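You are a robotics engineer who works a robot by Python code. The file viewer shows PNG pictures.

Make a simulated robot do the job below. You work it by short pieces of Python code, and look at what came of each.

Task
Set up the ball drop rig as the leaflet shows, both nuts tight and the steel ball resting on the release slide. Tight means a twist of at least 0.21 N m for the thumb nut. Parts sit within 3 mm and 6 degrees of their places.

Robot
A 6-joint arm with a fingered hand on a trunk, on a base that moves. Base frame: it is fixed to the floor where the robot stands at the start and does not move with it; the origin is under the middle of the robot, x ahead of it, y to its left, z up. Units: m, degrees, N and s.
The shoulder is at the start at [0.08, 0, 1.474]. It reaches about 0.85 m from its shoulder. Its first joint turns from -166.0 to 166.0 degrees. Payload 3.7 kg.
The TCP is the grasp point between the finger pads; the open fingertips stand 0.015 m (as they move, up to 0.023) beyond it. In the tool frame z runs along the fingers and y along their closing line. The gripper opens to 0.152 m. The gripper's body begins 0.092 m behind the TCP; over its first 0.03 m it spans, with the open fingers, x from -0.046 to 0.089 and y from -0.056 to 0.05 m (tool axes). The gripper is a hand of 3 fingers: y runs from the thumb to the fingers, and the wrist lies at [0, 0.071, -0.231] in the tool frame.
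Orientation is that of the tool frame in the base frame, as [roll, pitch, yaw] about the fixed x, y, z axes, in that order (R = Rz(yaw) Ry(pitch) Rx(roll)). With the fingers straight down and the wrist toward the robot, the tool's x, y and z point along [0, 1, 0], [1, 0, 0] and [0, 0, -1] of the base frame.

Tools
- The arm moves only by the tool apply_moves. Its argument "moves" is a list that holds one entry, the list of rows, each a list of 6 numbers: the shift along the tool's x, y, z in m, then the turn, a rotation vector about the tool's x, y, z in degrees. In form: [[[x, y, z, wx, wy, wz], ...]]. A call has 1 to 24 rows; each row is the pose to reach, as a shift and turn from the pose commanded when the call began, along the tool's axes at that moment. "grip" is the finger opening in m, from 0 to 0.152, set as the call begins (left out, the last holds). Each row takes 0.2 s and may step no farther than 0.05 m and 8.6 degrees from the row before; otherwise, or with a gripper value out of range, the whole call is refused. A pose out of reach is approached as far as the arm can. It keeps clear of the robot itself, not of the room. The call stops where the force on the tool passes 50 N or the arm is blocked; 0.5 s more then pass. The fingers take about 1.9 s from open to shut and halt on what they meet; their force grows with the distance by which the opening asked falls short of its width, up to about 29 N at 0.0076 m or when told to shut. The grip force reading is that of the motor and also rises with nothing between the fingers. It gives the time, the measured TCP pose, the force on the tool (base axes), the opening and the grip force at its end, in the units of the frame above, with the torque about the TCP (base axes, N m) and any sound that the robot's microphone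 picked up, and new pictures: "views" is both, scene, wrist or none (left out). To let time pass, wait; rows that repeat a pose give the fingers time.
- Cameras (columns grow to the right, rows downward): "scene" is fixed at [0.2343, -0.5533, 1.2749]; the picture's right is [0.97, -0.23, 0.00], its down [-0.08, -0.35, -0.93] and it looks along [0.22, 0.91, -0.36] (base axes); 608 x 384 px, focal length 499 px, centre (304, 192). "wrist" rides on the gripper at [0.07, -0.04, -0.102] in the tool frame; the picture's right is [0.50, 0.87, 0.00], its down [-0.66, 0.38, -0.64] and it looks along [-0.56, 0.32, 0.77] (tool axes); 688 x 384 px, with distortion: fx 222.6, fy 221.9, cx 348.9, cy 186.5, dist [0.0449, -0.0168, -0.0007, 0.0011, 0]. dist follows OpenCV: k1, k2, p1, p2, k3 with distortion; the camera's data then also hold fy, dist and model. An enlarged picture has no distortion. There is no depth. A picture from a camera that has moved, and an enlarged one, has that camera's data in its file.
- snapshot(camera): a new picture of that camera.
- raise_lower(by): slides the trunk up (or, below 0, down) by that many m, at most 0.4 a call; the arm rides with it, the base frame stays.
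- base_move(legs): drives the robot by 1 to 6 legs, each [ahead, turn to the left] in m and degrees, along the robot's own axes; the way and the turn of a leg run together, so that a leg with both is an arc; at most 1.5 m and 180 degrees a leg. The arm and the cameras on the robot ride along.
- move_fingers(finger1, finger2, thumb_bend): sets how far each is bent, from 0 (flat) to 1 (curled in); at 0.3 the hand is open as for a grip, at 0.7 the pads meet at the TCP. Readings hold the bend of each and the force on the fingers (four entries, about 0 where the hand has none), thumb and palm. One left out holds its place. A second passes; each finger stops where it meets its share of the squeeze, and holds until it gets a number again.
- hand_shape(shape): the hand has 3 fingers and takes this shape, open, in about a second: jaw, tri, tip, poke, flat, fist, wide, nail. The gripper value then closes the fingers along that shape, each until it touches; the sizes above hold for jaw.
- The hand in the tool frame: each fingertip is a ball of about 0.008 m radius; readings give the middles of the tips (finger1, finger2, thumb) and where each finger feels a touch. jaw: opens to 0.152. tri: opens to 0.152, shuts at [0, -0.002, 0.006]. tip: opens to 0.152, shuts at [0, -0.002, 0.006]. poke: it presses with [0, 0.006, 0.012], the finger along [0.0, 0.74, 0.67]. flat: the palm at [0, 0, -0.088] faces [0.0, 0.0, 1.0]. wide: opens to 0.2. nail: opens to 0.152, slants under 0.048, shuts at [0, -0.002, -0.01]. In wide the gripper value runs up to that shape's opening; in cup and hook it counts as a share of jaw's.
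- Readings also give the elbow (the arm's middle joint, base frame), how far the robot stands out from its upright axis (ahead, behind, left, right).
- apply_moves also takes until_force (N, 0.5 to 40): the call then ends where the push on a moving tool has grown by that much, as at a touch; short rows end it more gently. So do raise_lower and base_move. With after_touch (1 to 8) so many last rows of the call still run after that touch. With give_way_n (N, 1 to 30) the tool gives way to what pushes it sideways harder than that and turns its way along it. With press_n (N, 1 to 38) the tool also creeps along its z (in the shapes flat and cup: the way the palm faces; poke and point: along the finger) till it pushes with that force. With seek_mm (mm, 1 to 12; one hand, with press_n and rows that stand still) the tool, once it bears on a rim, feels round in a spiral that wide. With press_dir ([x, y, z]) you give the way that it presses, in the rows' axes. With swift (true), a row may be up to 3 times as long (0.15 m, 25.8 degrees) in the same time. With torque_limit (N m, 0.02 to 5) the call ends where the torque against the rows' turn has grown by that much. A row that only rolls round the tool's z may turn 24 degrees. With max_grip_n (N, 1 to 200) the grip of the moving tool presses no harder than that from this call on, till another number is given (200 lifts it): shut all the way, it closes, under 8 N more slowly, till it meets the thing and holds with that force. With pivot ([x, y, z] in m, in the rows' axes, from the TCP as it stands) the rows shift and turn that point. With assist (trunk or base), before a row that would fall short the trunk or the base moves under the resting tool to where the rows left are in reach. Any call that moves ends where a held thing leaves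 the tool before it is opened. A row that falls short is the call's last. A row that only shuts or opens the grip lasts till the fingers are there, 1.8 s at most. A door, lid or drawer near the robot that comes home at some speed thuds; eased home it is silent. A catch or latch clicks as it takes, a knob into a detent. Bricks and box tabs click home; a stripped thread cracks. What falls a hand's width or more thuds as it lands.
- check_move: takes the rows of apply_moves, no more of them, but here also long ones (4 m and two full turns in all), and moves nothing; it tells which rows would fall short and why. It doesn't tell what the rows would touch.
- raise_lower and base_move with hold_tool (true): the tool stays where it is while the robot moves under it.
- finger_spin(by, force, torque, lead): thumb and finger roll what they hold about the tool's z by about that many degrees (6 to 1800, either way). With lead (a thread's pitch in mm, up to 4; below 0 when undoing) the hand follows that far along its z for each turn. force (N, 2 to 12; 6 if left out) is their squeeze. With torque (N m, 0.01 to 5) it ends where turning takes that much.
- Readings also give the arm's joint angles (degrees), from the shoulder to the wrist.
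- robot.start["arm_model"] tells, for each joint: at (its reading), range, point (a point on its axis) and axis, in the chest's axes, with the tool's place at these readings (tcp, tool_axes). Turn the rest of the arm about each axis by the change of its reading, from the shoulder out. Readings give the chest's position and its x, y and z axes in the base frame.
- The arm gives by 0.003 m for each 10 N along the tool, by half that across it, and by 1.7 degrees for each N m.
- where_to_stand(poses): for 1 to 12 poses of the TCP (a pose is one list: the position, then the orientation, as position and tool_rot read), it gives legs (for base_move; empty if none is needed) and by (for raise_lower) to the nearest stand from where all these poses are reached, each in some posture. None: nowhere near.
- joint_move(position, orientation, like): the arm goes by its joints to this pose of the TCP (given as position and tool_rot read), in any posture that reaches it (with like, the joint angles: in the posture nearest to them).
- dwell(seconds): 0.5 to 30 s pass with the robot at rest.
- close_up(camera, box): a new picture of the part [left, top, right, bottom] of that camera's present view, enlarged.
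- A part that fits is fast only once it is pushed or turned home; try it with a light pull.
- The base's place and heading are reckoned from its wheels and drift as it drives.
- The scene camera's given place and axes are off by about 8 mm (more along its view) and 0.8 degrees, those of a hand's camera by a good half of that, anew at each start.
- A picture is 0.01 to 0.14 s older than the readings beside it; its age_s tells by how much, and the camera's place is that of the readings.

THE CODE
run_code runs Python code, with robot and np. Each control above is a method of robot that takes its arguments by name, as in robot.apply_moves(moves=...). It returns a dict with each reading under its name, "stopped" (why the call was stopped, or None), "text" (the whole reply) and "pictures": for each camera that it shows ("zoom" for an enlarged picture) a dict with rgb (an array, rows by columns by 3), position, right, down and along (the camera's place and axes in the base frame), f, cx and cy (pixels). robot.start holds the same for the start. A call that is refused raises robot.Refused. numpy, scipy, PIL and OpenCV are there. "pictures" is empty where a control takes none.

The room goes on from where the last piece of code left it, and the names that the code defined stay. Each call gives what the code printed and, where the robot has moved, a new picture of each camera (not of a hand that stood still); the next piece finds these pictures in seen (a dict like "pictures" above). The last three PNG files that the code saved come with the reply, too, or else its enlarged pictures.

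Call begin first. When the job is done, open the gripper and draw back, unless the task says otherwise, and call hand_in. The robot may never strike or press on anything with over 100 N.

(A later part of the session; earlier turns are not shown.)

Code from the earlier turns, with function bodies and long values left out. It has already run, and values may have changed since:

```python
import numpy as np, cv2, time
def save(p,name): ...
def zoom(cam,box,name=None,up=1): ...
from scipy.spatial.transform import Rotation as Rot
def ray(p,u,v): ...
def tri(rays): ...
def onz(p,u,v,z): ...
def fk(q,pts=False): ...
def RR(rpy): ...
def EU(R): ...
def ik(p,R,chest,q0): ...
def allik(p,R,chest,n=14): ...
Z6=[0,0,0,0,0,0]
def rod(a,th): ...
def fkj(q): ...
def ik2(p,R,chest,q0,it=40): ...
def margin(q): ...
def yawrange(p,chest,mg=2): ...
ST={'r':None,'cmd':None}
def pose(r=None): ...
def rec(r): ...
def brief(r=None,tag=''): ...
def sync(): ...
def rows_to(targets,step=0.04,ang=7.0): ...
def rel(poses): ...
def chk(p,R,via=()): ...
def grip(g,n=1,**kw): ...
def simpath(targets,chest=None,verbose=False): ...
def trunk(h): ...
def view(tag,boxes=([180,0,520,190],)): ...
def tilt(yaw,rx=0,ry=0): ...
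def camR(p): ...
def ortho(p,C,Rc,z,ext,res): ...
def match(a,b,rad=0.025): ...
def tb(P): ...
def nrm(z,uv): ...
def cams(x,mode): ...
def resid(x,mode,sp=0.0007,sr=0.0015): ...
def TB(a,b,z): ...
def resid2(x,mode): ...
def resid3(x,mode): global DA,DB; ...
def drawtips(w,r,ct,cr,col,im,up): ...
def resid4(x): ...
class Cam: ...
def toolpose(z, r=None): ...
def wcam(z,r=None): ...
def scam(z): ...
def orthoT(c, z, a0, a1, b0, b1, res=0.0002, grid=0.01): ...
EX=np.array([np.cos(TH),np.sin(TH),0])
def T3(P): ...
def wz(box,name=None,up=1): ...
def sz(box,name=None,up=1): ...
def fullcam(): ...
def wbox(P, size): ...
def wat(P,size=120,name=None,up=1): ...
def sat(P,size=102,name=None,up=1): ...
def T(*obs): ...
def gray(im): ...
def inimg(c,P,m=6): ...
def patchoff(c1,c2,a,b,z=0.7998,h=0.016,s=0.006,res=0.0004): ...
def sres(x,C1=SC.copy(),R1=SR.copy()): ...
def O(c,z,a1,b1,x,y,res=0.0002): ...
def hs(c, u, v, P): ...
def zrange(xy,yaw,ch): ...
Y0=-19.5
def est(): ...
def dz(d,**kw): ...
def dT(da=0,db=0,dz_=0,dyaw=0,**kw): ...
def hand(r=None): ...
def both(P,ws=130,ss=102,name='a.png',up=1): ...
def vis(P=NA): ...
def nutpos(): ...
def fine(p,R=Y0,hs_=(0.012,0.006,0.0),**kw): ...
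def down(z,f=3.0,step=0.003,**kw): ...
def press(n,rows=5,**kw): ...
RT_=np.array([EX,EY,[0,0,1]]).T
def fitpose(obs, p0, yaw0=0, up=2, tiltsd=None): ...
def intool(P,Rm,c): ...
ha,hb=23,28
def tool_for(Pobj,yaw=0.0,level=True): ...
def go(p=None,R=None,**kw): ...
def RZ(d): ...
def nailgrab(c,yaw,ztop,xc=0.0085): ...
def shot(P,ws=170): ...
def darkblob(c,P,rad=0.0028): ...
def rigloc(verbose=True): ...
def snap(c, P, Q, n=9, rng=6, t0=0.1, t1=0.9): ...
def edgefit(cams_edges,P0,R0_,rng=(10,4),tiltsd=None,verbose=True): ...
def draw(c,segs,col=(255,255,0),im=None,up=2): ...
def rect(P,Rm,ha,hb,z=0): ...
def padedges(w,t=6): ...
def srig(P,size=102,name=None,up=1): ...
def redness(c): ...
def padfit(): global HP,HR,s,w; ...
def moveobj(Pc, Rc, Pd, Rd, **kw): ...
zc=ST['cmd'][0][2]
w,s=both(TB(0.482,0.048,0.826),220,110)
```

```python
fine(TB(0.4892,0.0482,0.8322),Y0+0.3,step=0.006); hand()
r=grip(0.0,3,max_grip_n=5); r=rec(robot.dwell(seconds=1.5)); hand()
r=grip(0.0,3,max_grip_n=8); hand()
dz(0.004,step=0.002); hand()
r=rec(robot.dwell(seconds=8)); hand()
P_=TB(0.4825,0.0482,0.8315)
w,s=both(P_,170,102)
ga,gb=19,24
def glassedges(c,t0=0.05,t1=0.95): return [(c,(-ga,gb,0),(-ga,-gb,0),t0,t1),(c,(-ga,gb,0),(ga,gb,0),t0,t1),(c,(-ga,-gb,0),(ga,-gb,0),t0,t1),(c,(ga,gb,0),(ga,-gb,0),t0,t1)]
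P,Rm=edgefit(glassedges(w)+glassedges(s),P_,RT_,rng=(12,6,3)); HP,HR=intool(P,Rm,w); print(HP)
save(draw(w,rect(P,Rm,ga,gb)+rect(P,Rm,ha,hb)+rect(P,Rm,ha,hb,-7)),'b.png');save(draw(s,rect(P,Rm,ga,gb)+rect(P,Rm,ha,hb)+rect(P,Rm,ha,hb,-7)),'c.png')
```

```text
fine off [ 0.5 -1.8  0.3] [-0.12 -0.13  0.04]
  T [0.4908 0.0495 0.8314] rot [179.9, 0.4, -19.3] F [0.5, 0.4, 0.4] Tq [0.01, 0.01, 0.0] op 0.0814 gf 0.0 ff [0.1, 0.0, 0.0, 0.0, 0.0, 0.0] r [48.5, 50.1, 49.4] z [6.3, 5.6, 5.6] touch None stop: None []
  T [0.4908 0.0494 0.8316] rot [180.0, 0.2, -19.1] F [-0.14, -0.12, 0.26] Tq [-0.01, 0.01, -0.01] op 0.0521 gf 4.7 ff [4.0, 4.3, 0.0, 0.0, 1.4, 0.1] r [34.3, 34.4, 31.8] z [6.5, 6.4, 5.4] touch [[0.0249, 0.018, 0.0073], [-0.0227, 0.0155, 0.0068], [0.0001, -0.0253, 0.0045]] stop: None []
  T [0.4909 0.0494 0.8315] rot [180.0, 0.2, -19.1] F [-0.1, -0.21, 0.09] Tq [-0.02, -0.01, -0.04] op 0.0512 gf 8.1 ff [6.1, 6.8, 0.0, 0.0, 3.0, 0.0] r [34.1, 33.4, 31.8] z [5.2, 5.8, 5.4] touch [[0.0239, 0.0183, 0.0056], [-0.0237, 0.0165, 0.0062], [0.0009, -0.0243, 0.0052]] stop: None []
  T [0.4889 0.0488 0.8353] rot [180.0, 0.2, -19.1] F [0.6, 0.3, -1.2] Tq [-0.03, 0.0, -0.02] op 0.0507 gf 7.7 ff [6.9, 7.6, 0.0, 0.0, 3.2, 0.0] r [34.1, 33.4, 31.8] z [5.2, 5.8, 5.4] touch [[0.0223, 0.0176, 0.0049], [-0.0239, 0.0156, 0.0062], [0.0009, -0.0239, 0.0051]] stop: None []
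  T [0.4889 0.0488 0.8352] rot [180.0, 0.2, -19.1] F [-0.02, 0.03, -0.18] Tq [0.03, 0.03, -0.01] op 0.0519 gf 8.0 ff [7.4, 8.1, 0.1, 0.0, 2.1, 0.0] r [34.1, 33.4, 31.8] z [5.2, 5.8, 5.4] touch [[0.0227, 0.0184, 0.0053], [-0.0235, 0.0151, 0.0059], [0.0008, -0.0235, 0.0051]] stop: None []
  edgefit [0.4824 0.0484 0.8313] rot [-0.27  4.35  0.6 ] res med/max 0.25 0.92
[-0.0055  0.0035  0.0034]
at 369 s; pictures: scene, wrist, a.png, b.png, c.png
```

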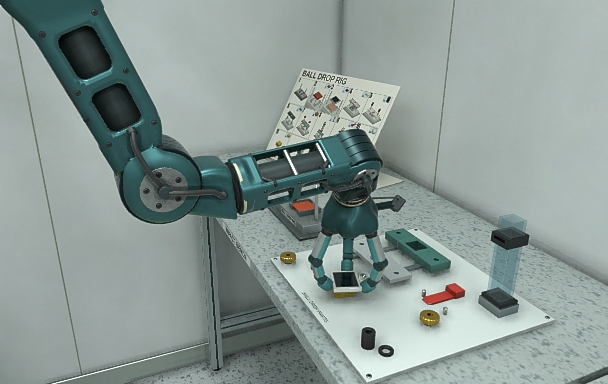

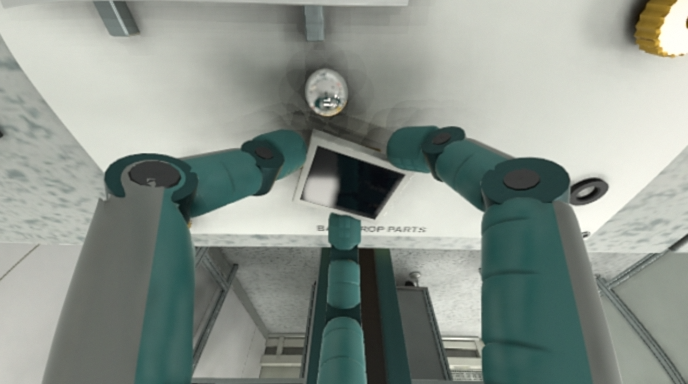

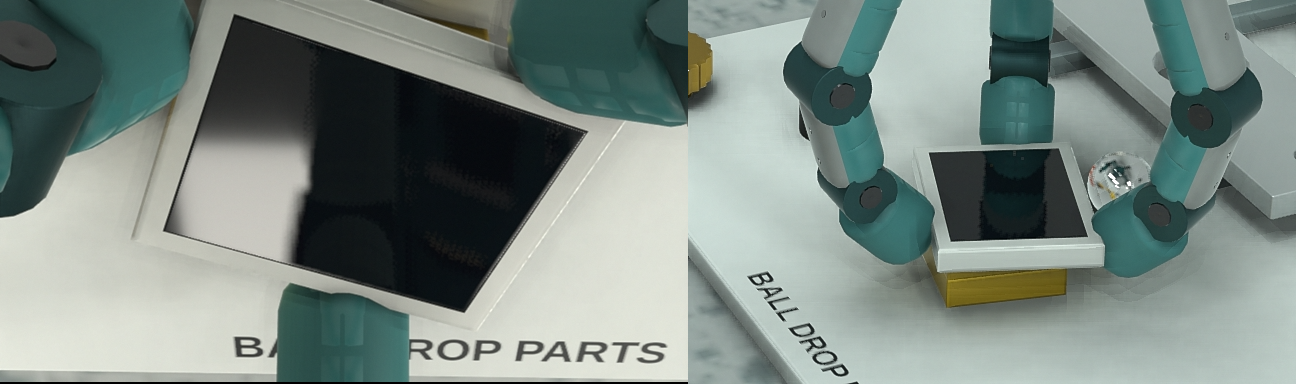

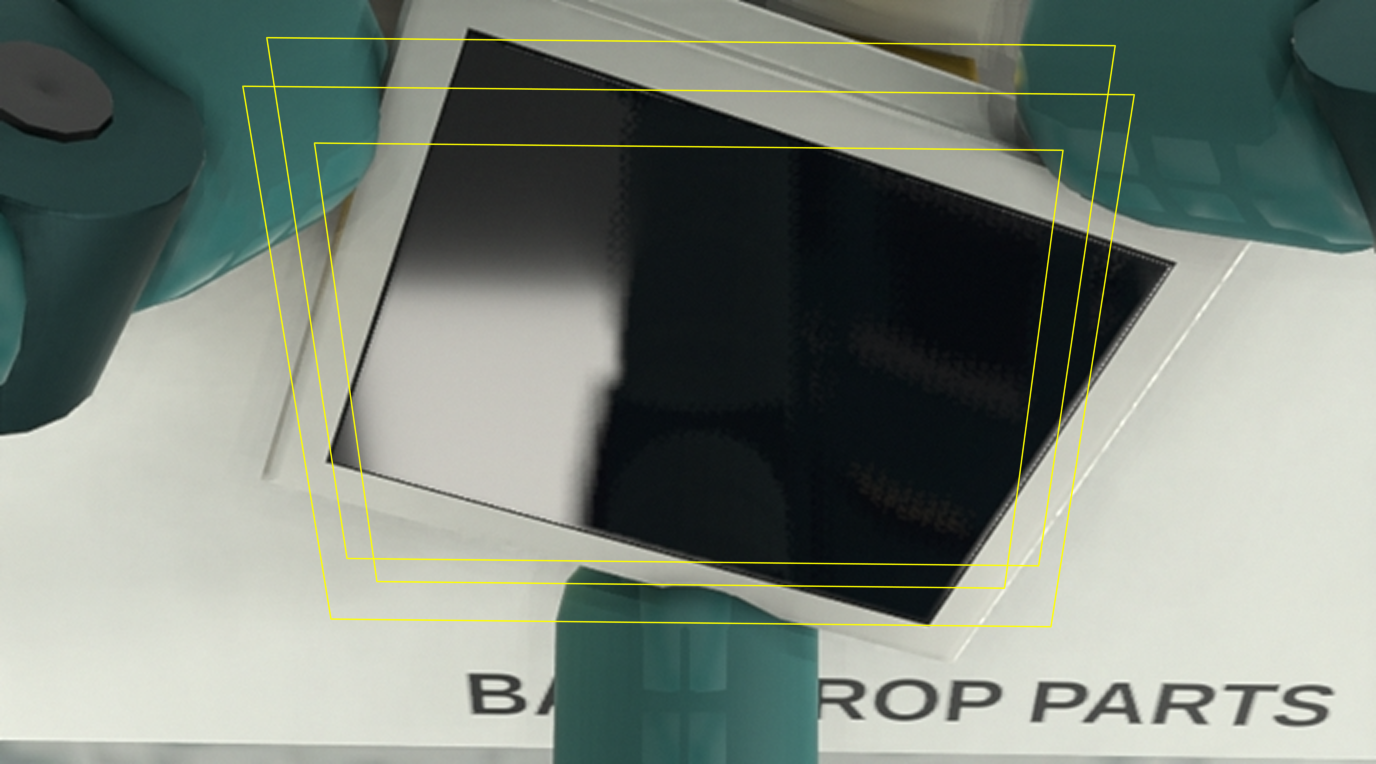

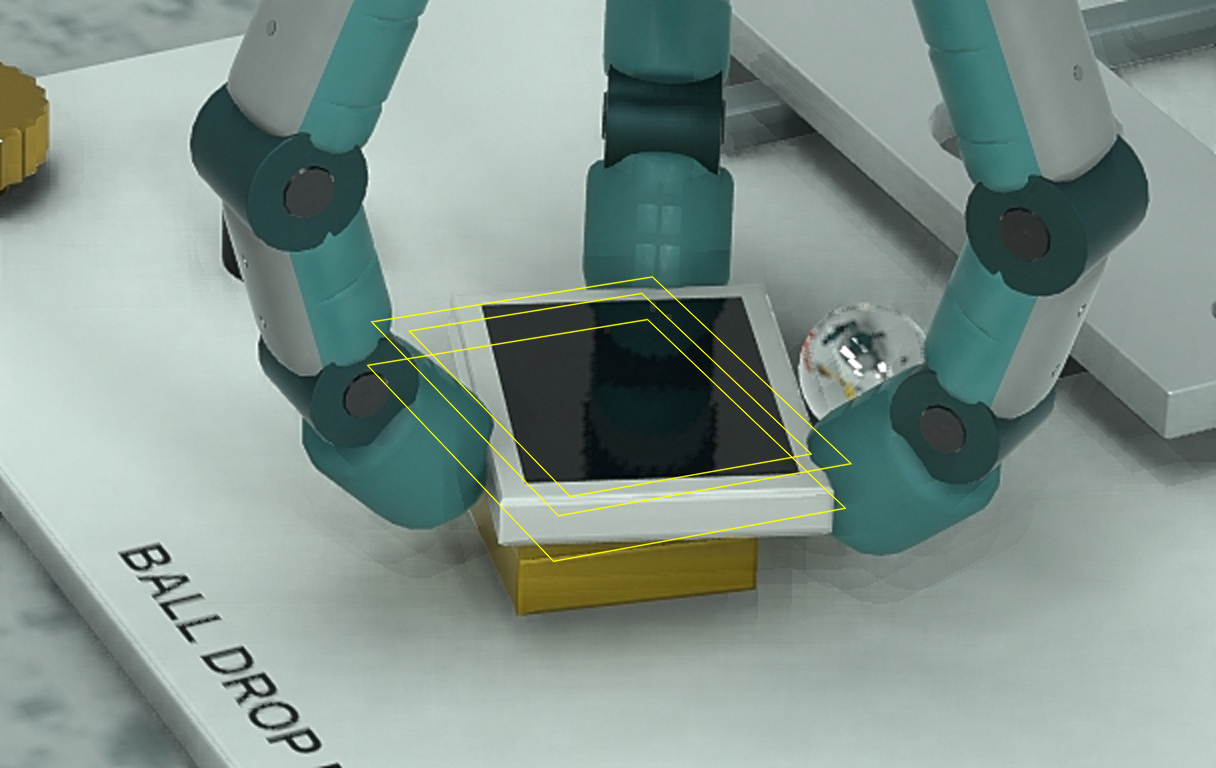

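```python
r=down(ST['cmd'][0][2]-0.006,f=1.2,step=0.001); hand()
grip(0.082,2); dz(0.025,step=0.01)
w,s=both(TB(0.482,0.048,0.826),220,110)
save(orthoT(w,0.8275,0.44,0.53,0.0,0.1,0.0001,0.005),'b.png')
```

```text
[go] stopped in row 6: the force on the tool changed by as much as was asked; the commanded pose now lies on the row's line, as far along as the tool got []
  T [0.4901 0.0485 0.8294] rot [180.0, 0.2, -19.1] F [0.3, -0.8, 0.6] Tq [-0.01, -0.03, -0.03] op 0.0506 gf 7.9 ff [7.0, 7.6, 0.0, 0.0, 1.5, 0.0] r [33.6, 33.4, 31.8] z [5.9, 5.8, 5.4] touch [[0.0238, 0.0178, 0.0057], [-0.0228, 0.015, 0.0054], [0.0007, -0.0243, 0.0047]] stop: stopped in row 6: the force on the tool changed by as much as was asked; the commanded pose now lies on the row's line, as far along as the tool got []
at 373 s; pictures: scene, wrist, a.png, b.png
```

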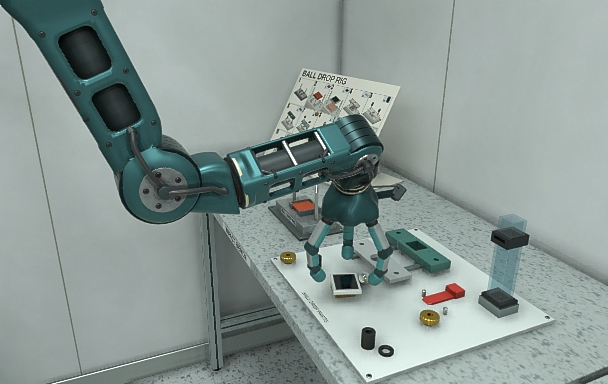

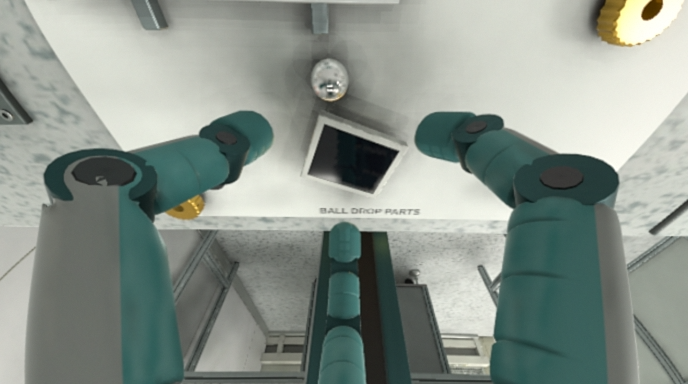

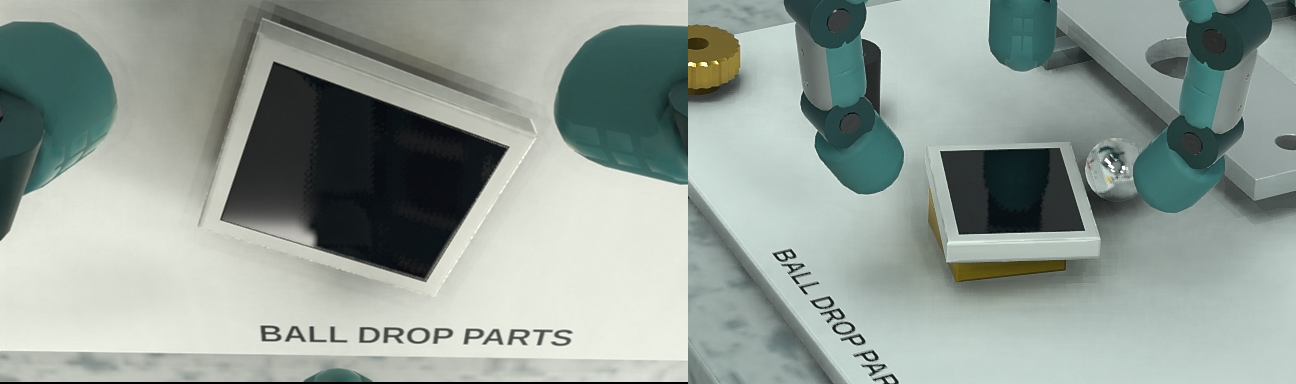

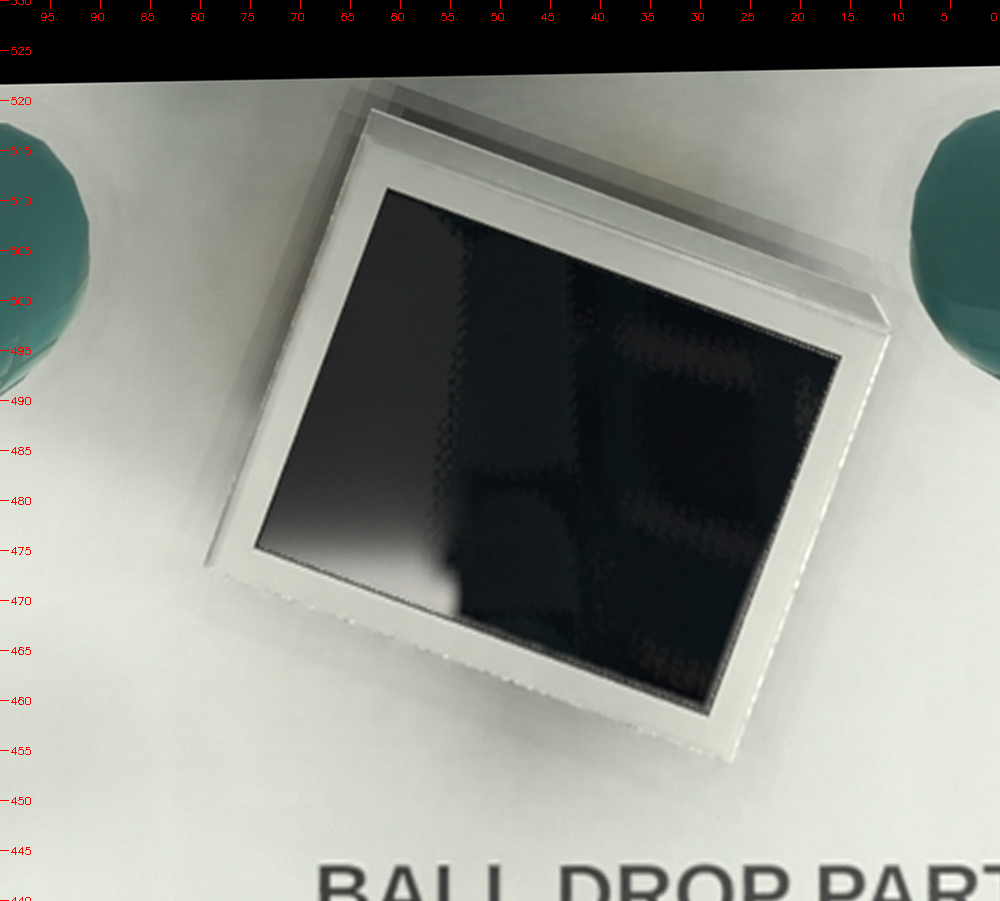

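```python
sy=-20.4; Ps=TB(0.4848,0.0452,0.8275)
fine(Ps+RZ(sy)@EX*(-0.0005)+[0,0,0.02],Y0+sy,grip=0.076,step=0.006); 
r=down(0.8322,f=2,step=0.003); hand()
r=grip(0.0,3,max_grip_n=5); r=rec(robot.dwell(seconds=1.5)); hand()
def smpfit(Pg,Rg,rng=(14,6,3),rig=False,draw_=True):
    global HP,HR,w,s
    if rig: fix=rigloc(); w=fix(wat(Pg,190)); s=srig(Pg,102)
    else: w=wat(Pg,170); s=sat(Pg,102)
    P,Rm=edgefit(glassedges(w)+glassedges(s,0.1,0.5 if rig else 0.9),Pg,Rg,rng=rng); HP,HR=intool(P,Rm,w); print('  HP',HP,'rel',np.degrees(Rot.from_matrix((RR([180,0,Y0]).T@RT_).T@HR).as_rotvec()).round(2))
    if draw_:
        a_=draw(w,rect(P,Rm,ga,gb),up=1);b_=draw(s,rect(P,Rm,ga,gb),up=1); im=np.zeros((384,1296,3),np.uint8); im[:a_.shape[0],:a_.shape[1]]=a_; im[:b_.shape[0],688:688+b_.shape[1]]=b_; save(im,'a.png')
    return P,Rm
P,Rm=smpfit(Ps+RZ(sy)@EX*0.001,RT_@RZ(sy),rng=(20,10,4,3))
```

```text
fine off [ 1.2  0.7 -0.5] [0.17 0.17 0.15]
  T [0.4836 0.0463 0.8323] rot [-179.9, 0.3, -39.7] F [1.1, 0.0, -0.7] Tq [0.03, 0.01, 0.0] op 0.0756 gf 0.0 ff [0.1, 0.1, 0.0, 0.0, 0.0, 0.0] r [46.4, 46.4, 47.2] z [5.9, 6.3, 7.0] touch None stop: None []
  T [0.4836 0.0463 0.8323] rot [-179.9, 0.2, -39.7] F [-0.11, 0.07, 0.08] Tq [-0.07, 0.01, -0.01] op 0.0509 gf 4.8 ff [3.4, 2.7, 0.0, 0.0, 3.1, 0.0] r [40.7, 13.1, 38.6] z [5.9, 5.3, 6.4] touch [[0.0317, 0.0142, 0.0062], [-0.0058, 0.003, 0.0048], [0.003, -0.033, 0.0062]] stop: None []
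  edgefit [0.4869 0.0444 0.8294] rot [  0.45   2.82 -19.35] res med/max 0.13 0.81
  HP [ 0.0035 -0.0009  0.0031] rel [-0.22  2.61  0.86]
at 381 s; pictures: scene, wrist, a.png
```

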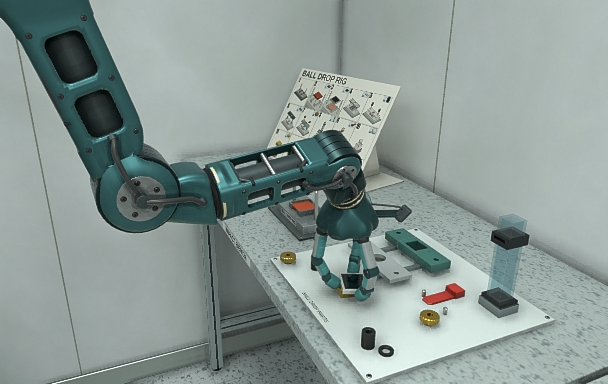

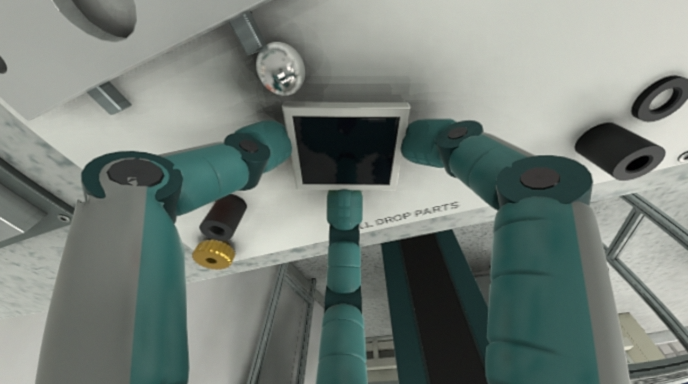

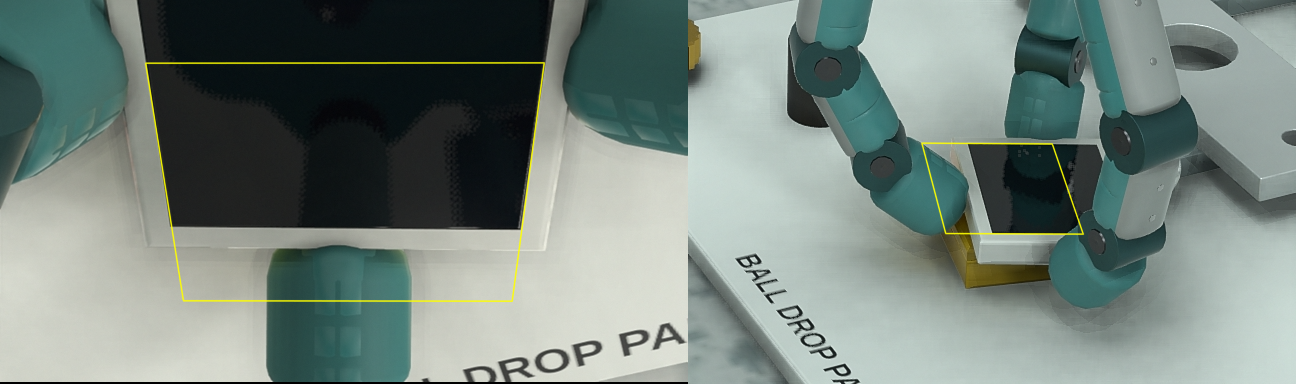

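```python
r=rec(robot.dwell(seconds=1)); hand()
w=wat(TB(0.52,0.05,0.82),260,'b.png',1.5)
s=sat(TB(0.51,0.05,0.82),128,'c.png',1.5)
save(orthoT(w,0.8177,0.46,0.58,-0.01,0.11,0.00015,0.005),'a.png')
```

```text
T [0.4836 0.0463 0.8324] rot [-179.9, 0.2, -39.7] F [-0.33, 0.12, -0.01] Tq [0.04, 0.0, 0.02] op 0.0503 gf 5.2 ff [4.0, 2.9, 0.1, 0.0, 4.1, 0.0] r [40.7, 13.1, 38.2] z [5.9, 5.3, 6.2] touch [[0.0313, 0.0143, 0.0066], [-0.0055, 0.0022, 0.0057], [0.0031, -0.0337, 0.0063]] stop: None []
at 382 s; pictures: scene, wrist, b.png, c.png, a.png
```

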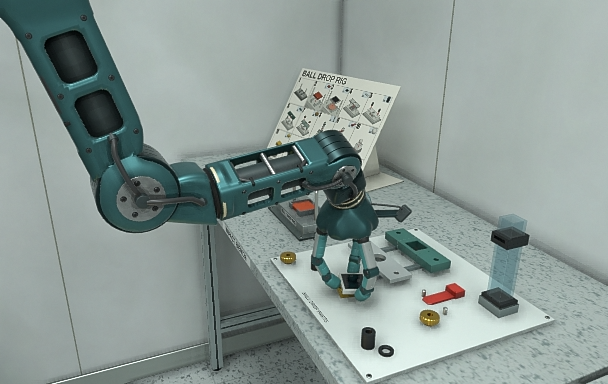

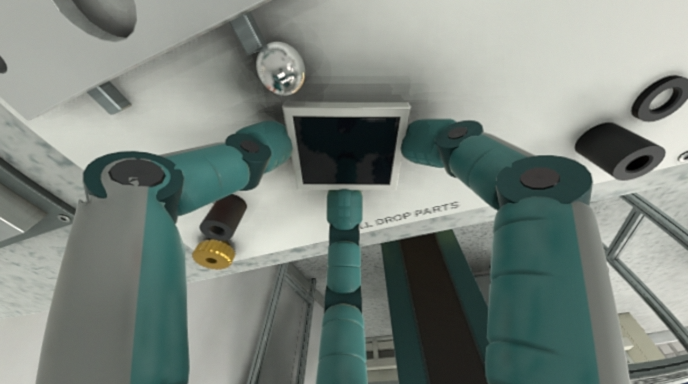

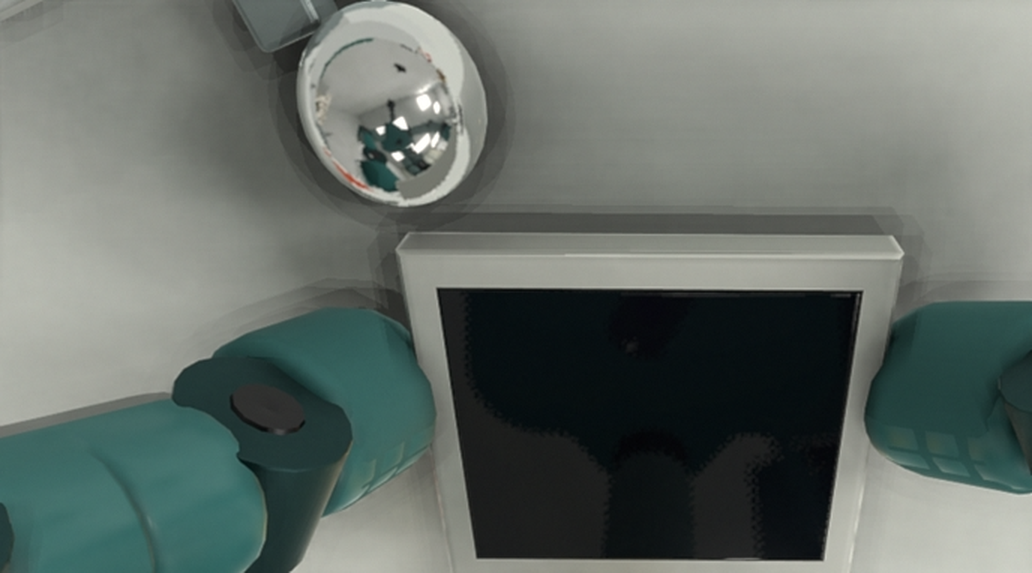

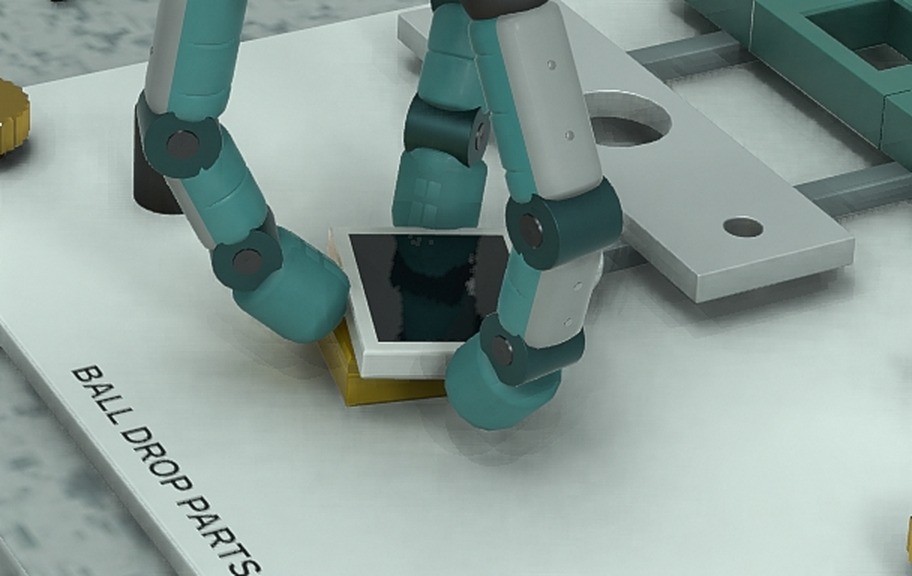

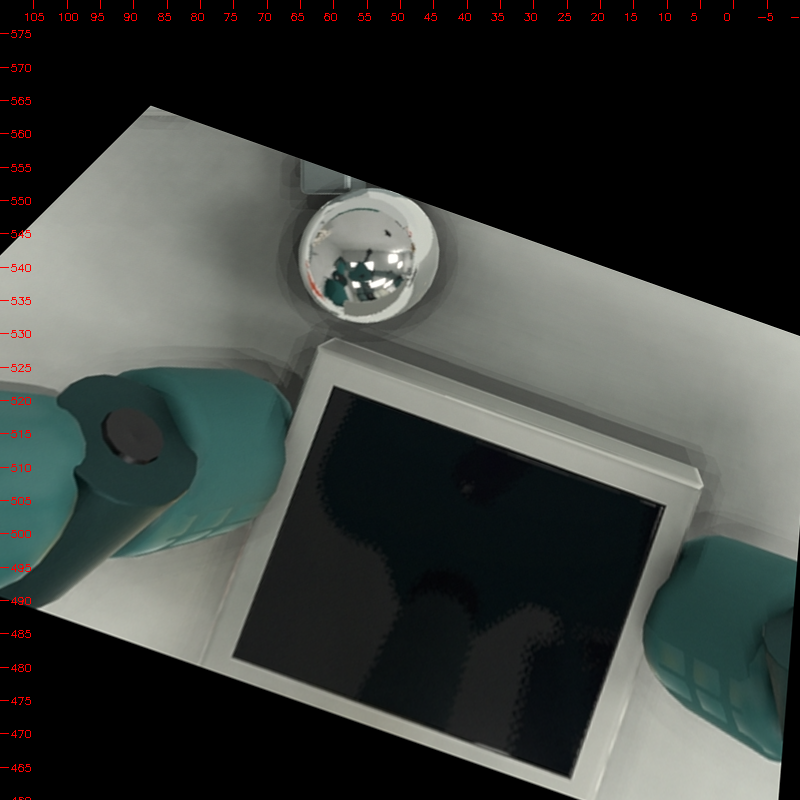

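```python
r=grip(0.0,3,max_grip_n=7); hand()
dz(0.005,step=0.0015); hand()
Pg=w.tp+w.tR@np.array([0.0143,-0.0082,0.0045])+[0,0,0.005]
P,Rm=smpfit(Pg,RT_@RZ(-20),rng=(20,10,4,3))
sat(TB(0.485,0.045,0.82),102,'c.png',2)
```

```text
T [0.4836 0.0463 0.8323] rot [-179.9, 0.2, -39.7] F [-0.06, -0.08, -0.28] Tq [0.01, 0.0, -0.01] op 0.0512 gf 8.0 ff [5.3, 4.4, 0.0, 0.0, 5.2, 0.0] r [40.7, 12.4, 38.2] z [5.9, 4.6, 6.2] touch [[0.032, 0.0148, 0.0058], [-0.0059, 0.0031, 0.0044], [0.0031, -0.0329, 0.0058]] stop: None []
  T [0.4843 0.0458 0.8378] rot [-179.9, 0.3, -39.7] F [-0.9, 0.1, -0.9] Tq [0.02, -0.02, 0.02] op 0.0512 gf 7.7 ff [5.2, 4.3, 0.0, 0.0, 5.2, 0.1] r [40.7, 12.4, 38.2] z [5.9, 4.6, 6.2] touch [[0.0319, 0.0148, 0.0056], [-0.0052, 0.0026, 0.0047], [0.0032, -0.0332, 0.0056]] stop: None []
  edgefit [0.4996 0.0382 0.8341] rot [  0.93   3.33 -19.92] res med/max 0.08 0.78
  HP [ 0.0151 -0.0077  0.0034] rel [0.2  3.2  0.24]
at 384 s; pictures: scene, wrist, a.png, c.png
```

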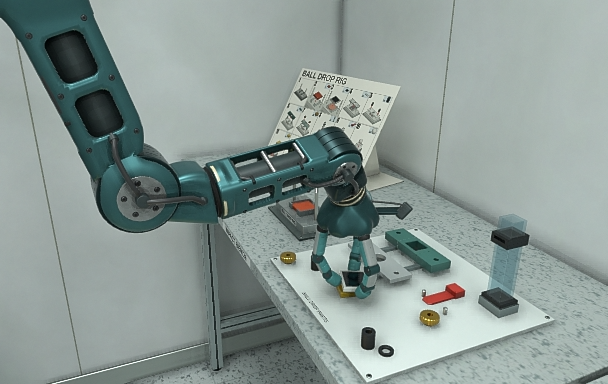

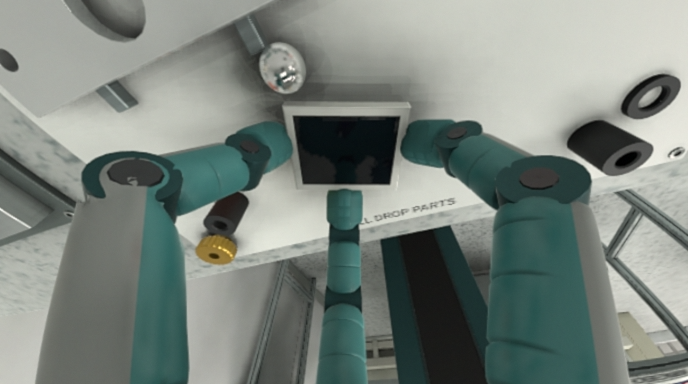

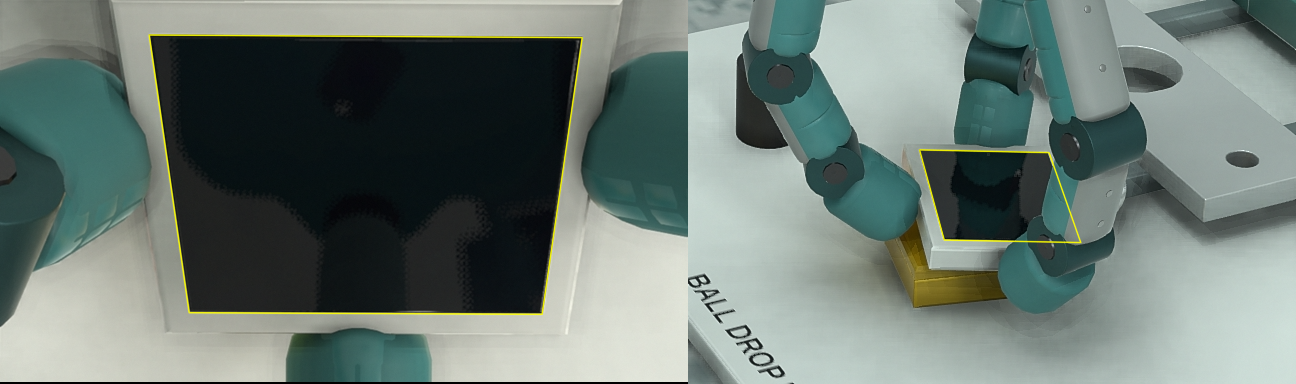

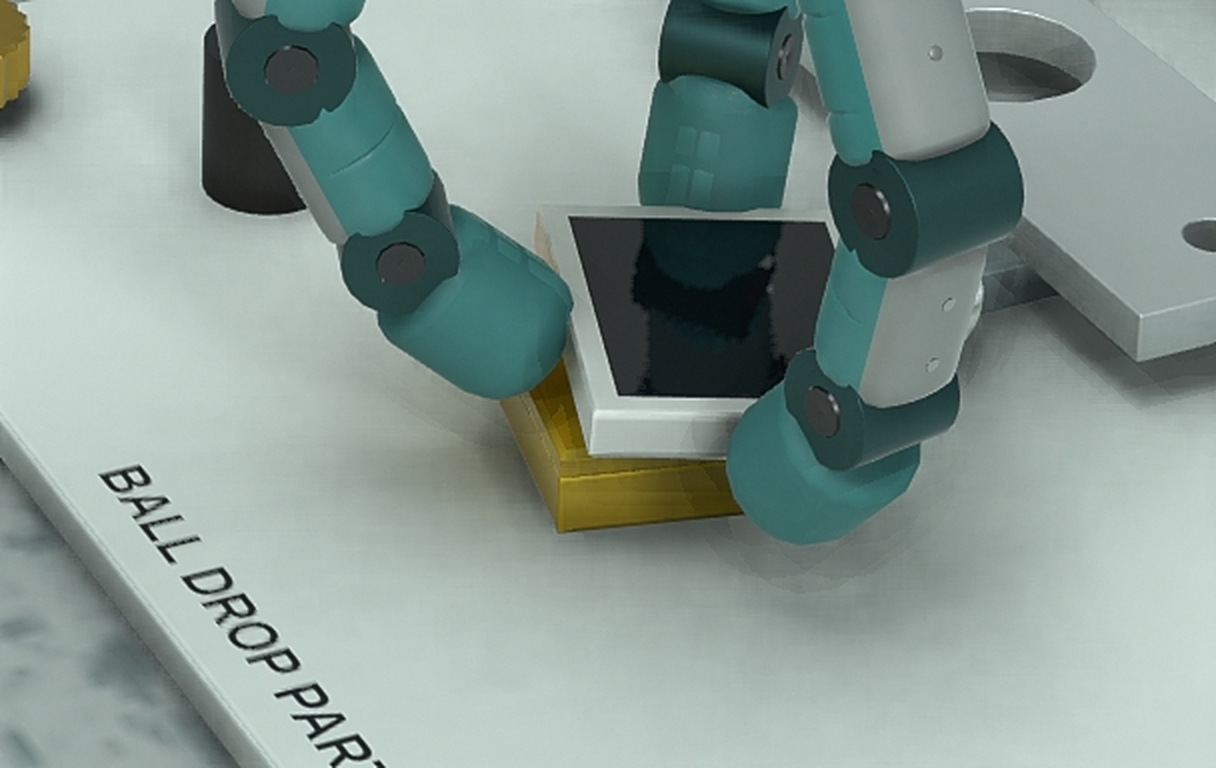

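```python
c=sat(TB(0.485,0.045,0.82),102)
A=c.onz(559/2,532/2,0.8085);B=c.onz(738/2,514/2,0.8085); d=(B-A)/np.linalg.norm(B-A); n=np.array([-d[1],d[0],0]); CAP=A+(d+n)*0.01715; print(T3(CAP),np.degrees(np.arctan2(d[1],d[0]))-10.5)
Pd=np.r_[CAP[:2],0.8325]
moveobj(P,Rm,Pd,RT_,step=0.003,ang=3); hand()
r=down(ST['cmd'][0][2]-0.008,f=1.2,step=0.001); hand()
grip(0.078,3); dz(0.02,step=0.01)
P,Rm=smpfit(np.r_[CAP[:2],0.8278],RT_,rng=(20,10,4,3))
```

```text
[0.4911 0.0445 0.8085] -13.444186233172452
  T [0.474  0.0477 0.8346] rot [-178.5, -3.3, -20.1] F [-0.2, -0.8, -0.6] Tq [0.03, -0.02, 0.01] op 0.0508 gf 7.7 ff [6.4, 3.5, 0.0, 0.0, 5.9, 0.0] r [40.7, 14.0, 38.2] z [5.9, 5.4, 6.2] touch [[0.0319, 0.0158, 0.0054], [-0.0064, 0.0028, 0.0061], [0.0025, -0.0326, 0.0049]] stop: None []
  [go] stopped in row 6: the force on the tool changed by as much as was asked; the commanded pose now lies on the row's line, as far along as the tool got []
  T [0.4734 0.0464 0.8318] rot [-178.5, -3.2, -20.2] F [0.2, -0.3, -0.3] Tq [0.0, 0.0, 0.01] op 0.0508 gf 6.6 ff [6.3, 3.9, 0.1, 0.0, 5.9, 0.0] r [40.7, 12.3, 38.2] z [5.9, 4.9, 6.2] touch [[0.0319, 0.015, 0.0066], [-0.0065, 0.0023, 0.0055], [0.0027, -0.0336, 0.0056]] stop: stopped in row 6: the force on the tool changed by as much as was asked; the commanded pose now lies on the row's line, as far along as the tool got []
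  edgefit [0.4913 0.0452 0.8283] rot [ 0.29  0.68 -0.54] res med/max 0.14 0.7
  HP [ 0.0147 -0.0074  0.0238] rel [0.63 4.26 0.03]
at 390 s; pictures: scene, wrist, a.png
```

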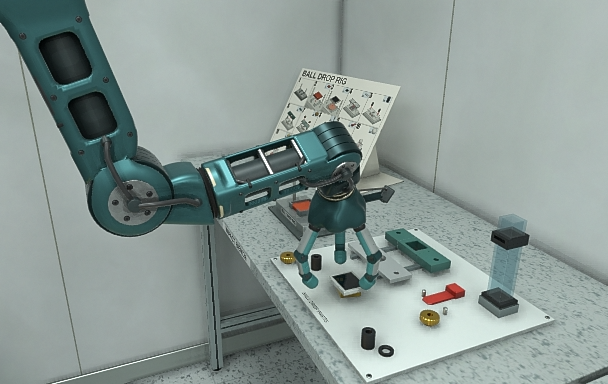

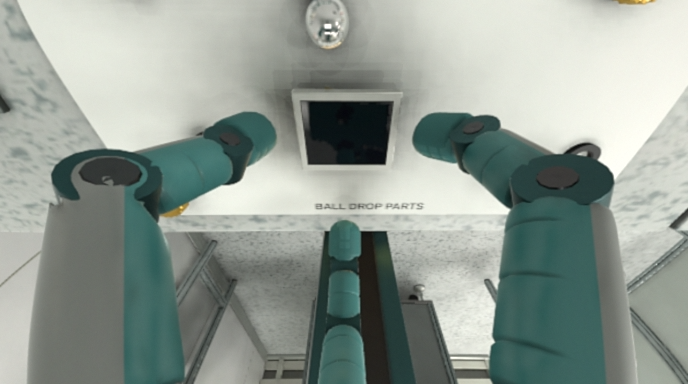

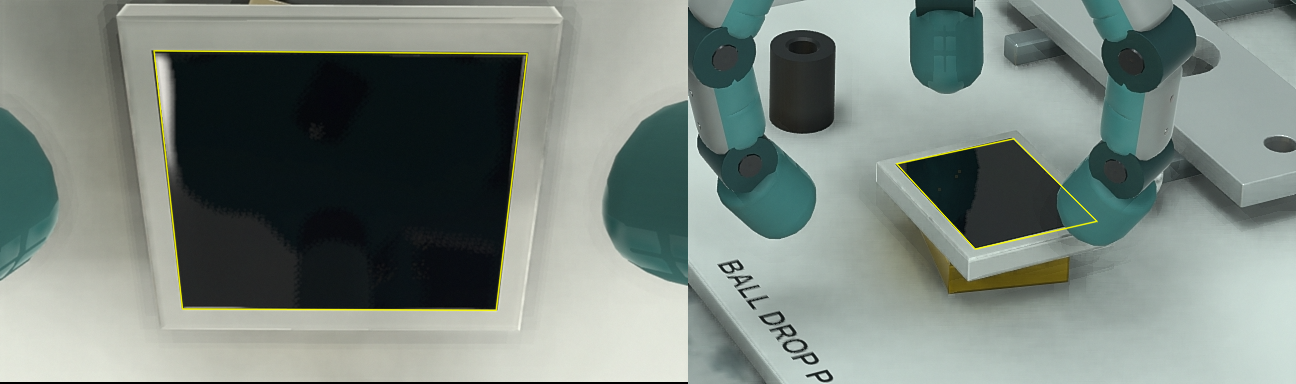

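```python
Ps=P.copy(); sy=-0.5
fine(np.r_[Ps[:2],0.848]+RZ(sy)@EX*(-0.0035),Y0+sy,step=0.006)
r=down(0.8328,f=2,step=0.003); hand()
rec(robot.move_fingers(finger2=0.585)); rec(robot.dwell(seconds=1.5)); hand()
rec(robot.move_fingers(finger1=0.62,thumb_bend=0.62)); hand(); rec(robot.dwell(seconds=2)); hand(); print(ST['r']['bend'])
P,Rm=smpfit(Ps,RT_,rng=(20,10,4,3))
```

```text
fine off [-1.2  1.2 -0. ] [ 0.13 -0.19  0.  ]
  T [0.4893 0.0441 0.8319] rot [179.9, 0.1, -20.0] F [-0.4, 0.1, 0.3] Tq [-0.02, -0.02, 0.0] op 0.0784 gf 0.1 ff [0.1, 0.0, 0.0, 0.1, 0.1, 0.0] r [48.2, 46.1, 47.2] z [5.7, 6.1, 6.2] touch None stop: None []
  T [0.4893 0.0441 0.832 ] rot [179.9, 0.1, -20.0] F [0.23, -0.07, 0.2] Tq [-0.02, -0.05, 0.01] op 0.0671 gf 0.0 ff [0.1, 0.0, 0.1, 0.0, 0.0, 0.0] r [48.2, 31.7, 47.2] z [5.7, 6.2, 6.2] touch None stop: None []
  T [0.4891 0.0425 0.833 ] rot [179.9, 0.0, -20.0] F [0.16, 0.06, 0.25] Tq [-0.01, -0.03, -0.01] op 0.0545 gf 2.8 ff [2.2, 0.0, 0.0, 0.1, 2.3, 0.1] r [43.9, 31.7, 36.5] z [8.0, 6.2, 7.9] touch [[0.0343, 0.0165, 0.0079], None, [0.0028, -0.031, 0.0081]] stop: None []
  T [0.489  0.0423 0.8329] rot [179.9, 0.0, -20.0] F [0.25, -0.17, 1.16] Tq [-0.02, 0.0, 0.03] op 0.0544 gf 2.2 ff [2.4, 0.1, 0.0, 0.1, 2.3, 0.0] r [42.7, 31.7, 36.5] z [7.9, 6.2, 7.9] touch [[0.0341, 0.0163, 0.0072], None, [0.0026, -0.0313, 0.0082]] stop: None []
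[0.51, 0.58, 0.57]
  edgefit [0.4888 0.0437 0.8288] rot [ 1.21  0.46 -0.19] res med/max 0.14 0.69
  HP [-0.0003 -0.0011  0.0042] rel [1.29 0.38 0.32]
at 400 s; pictures: scene, wrist, a.png
```

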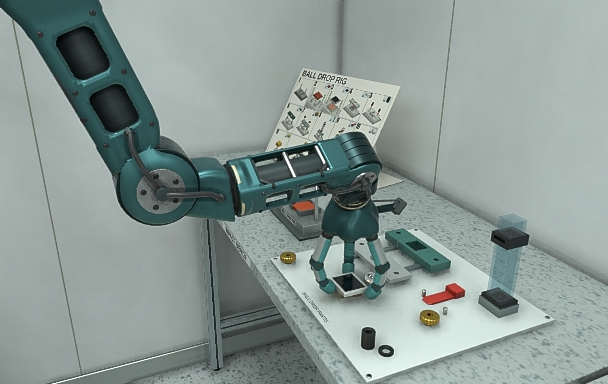

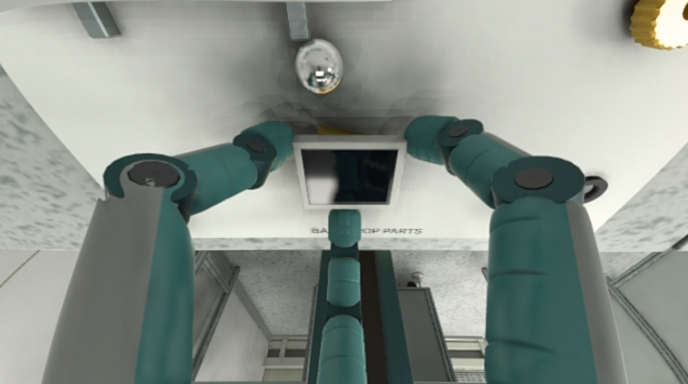

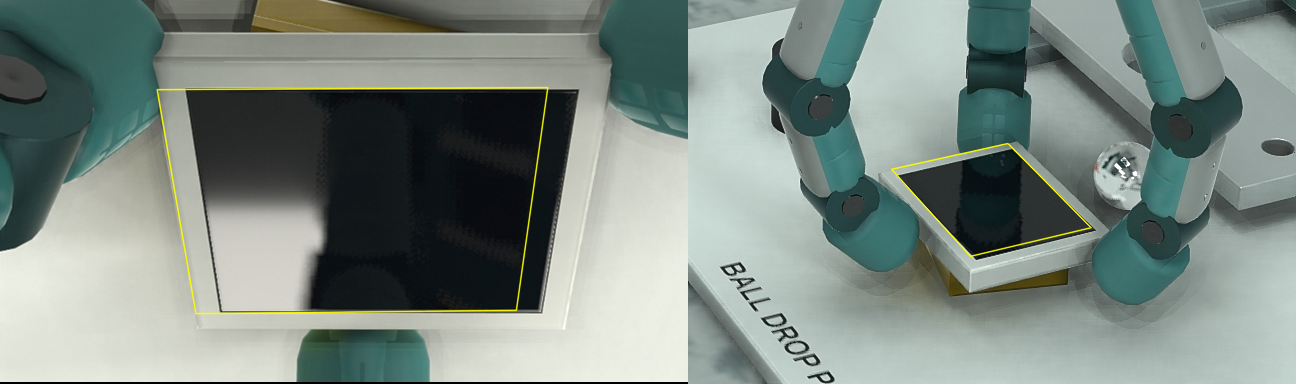

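```python
rec(robot.move_fingers(finger2=0.63)); rec(robot.dwell(seconds=1.5)); hand(); print(ST['r']['bend'])
rec(robot.apply_moves(moves=[[Z6]*3],max_grip_n=16)); hand()
rec(robot.move_fingers(finger1=0.62,thumb_bend=0.66)); rec(robot.dwell(seconds=1.5)); hand(); print(ST['r']['bend'])
P,Rm=smpfit(P+TB(0,-0.004,0),RT_,rng=(14,8,4,3))
```

```text
T [0.4888 0.0423 0.833 ] rot [179.9, 0.0, -20.0] F [-0.39, -0.08, 1.46] Tq [-0.01, 0.0, 0.03] op 0.0544 gf 3.0 ff [2.4, 1.4, 0.0, 0.0, 2.1, 0.0] r [42.7, 29.6, 36.5] z [7.9, 7.9, 7.9] touch [[0.034, 0.0154, 0.008], [-0.0192, 0.0105, 0.008], [0.0028, -0.0311, 0.0076]] stop: None []
[0.51, 0.58, 0.57]
  T [0.4888 0.0423 0.833 ] rot [179.9, 0.0, -20.0] F [-0.4, -0.34, 1.46] Tq [-0.01, -0.01, 0.01] op 0.0544 gf 3.1 ff [2.3, 1.4, 0.0, 0.1, 2.1, 0.0] r [42.7, 29.6, 36.5] z [7.9, 7.9, 7.9] touch [[0.0338, 0.0155, 0.0076], [-0.0188, 0.0099, 0.0079], [0.0036, -0.0313, 0.0079]] stop: None []
  T [0.489  0.0439 0.8335] rot [-179.8, 0.0, -19.9] F [-0.24, 0.52, 2.49] Tq [0.03, -0.04, 0.02] op 0.0532 gf 6.6 ff [5.6, 1.9, 0.0, 0.0, 6.5, 0.1] r [42.7, 29.7, 36.1] z [7.9, 7.5, 9.6] touch [[0.034, 0.0159, 0.0082], [-0.02, 0.0112, 0.0082], [0.0033, -0.0314, 0.0103]] stop: None []
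[0.51, 0.58, 0.6]
  edgefit [0.4894 0.0404 0.8288] rot [-0.88  0.61  0.12] res med/max 0.15 0.5
  HP [0.0019 0.0023 0.0044] rel [-0.87  0.64  0.63]
at 406 s; pictures: scene, wrist, a.png
```

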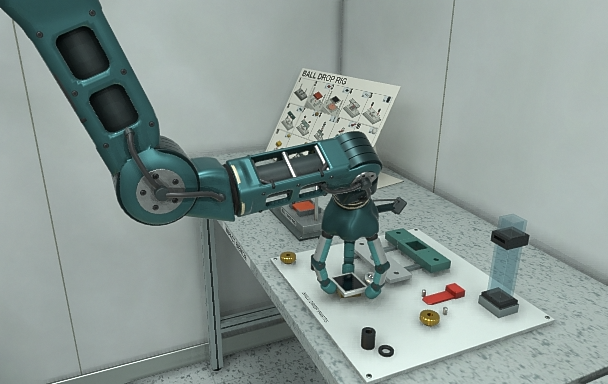

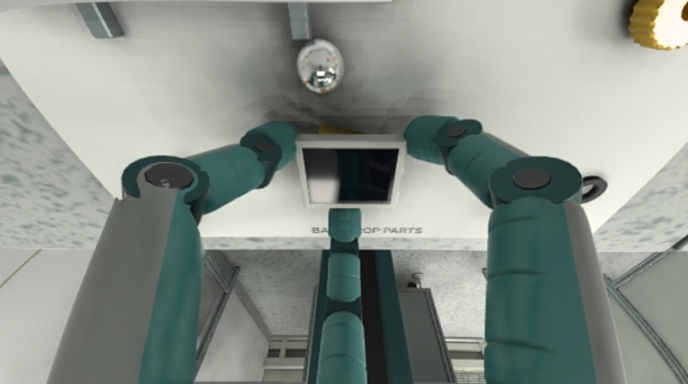

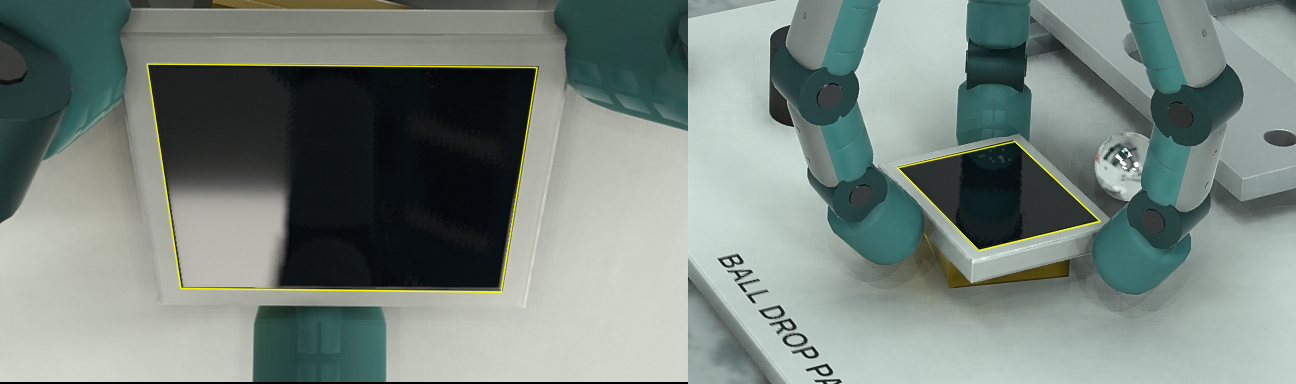

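```python
rec(robot.move_fingers(finger2=0.60)); hand()
dz(0.005,step=0.0015); hand()
P,Rm=smpfit(P+[0,0,0.004],Rm,rng=(14,8,4,3))
rec(robot.dwell(seconds=15)); hand()
P,Rm=smpfit(P,Rm,rng=(8,4,3))
```

```text
T [0.489  0.0439 0.8333] rot [-179.8, 0.0, -19.9] F [-0.2, 0.4, 2.57] Tq [0.06, -0.07, 0.01] op 0.0532 gf 6.9 ff [5.6, 1.5, 0.0, 0.0, 6.2, 0.0] r [42.7, 29.9, 36.1] z [7.9, 7.3, 9.6] touch [[0.0344, 0.0158, 0.008], [-0.0195, 0.0111, 0.0068], [0.0027, -0.0303, 0.0101]] stop: None []
  T [0.4883 0.0429 0.8371] rot [179.9, 0.0, -20.0] F [-0.1, 0.1, -0.3] Tq [0.01, 0.01, 0.01] op 0.0533 gf 7.0 ff [5.0, 4.1, 0.0, 0.0, 5.1, 0.0] r [43.7, 28.4, 36.1] z [8.1, 7.0, 9.6] touch [[0.0344, 0.0159, 0.0082], [-0.0192, 0.0107, 0.0071], [0.0028, -0.0296, 0.0103]] stop: None []
  edgefit [0.4898 0.0408 0.8326] rot [-1.04  2.28  0.22] res med/max 0.07 0.28
  HP [0.0026 0.0021 0.0048] rel [-0.97  2.18  0.78]
  T [0.4882 0.043  0.837 ] rot [179.9, 0.1, -20.0] F [0.01, 0.01, -0.28] Tq [0.01, 0.02, 0.01] op 0.0533 gf 7.6 ff [5.0, 4.1, 0.0, 0.0, 5.1, 0.0] r [43.7, 28.4, 36.1] z [8.1, 7.0, 9.6] touch [[0.0342, 0.0164, 0.0079], [-0.0189, 0.0116, 0.0065], [0.0035, -0.0298, 0.0102]] stop: None []
  edgefit [0.4897 0.0409 0.8324] rot [-0.99  2.37  0.23] res med/max 0.06 0.3
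  HP [0.0025 0.0022 0.0049] rel [-0.94  2.21  0.8 ]
at 423 s; pictures: scene, wrist, a.png
```

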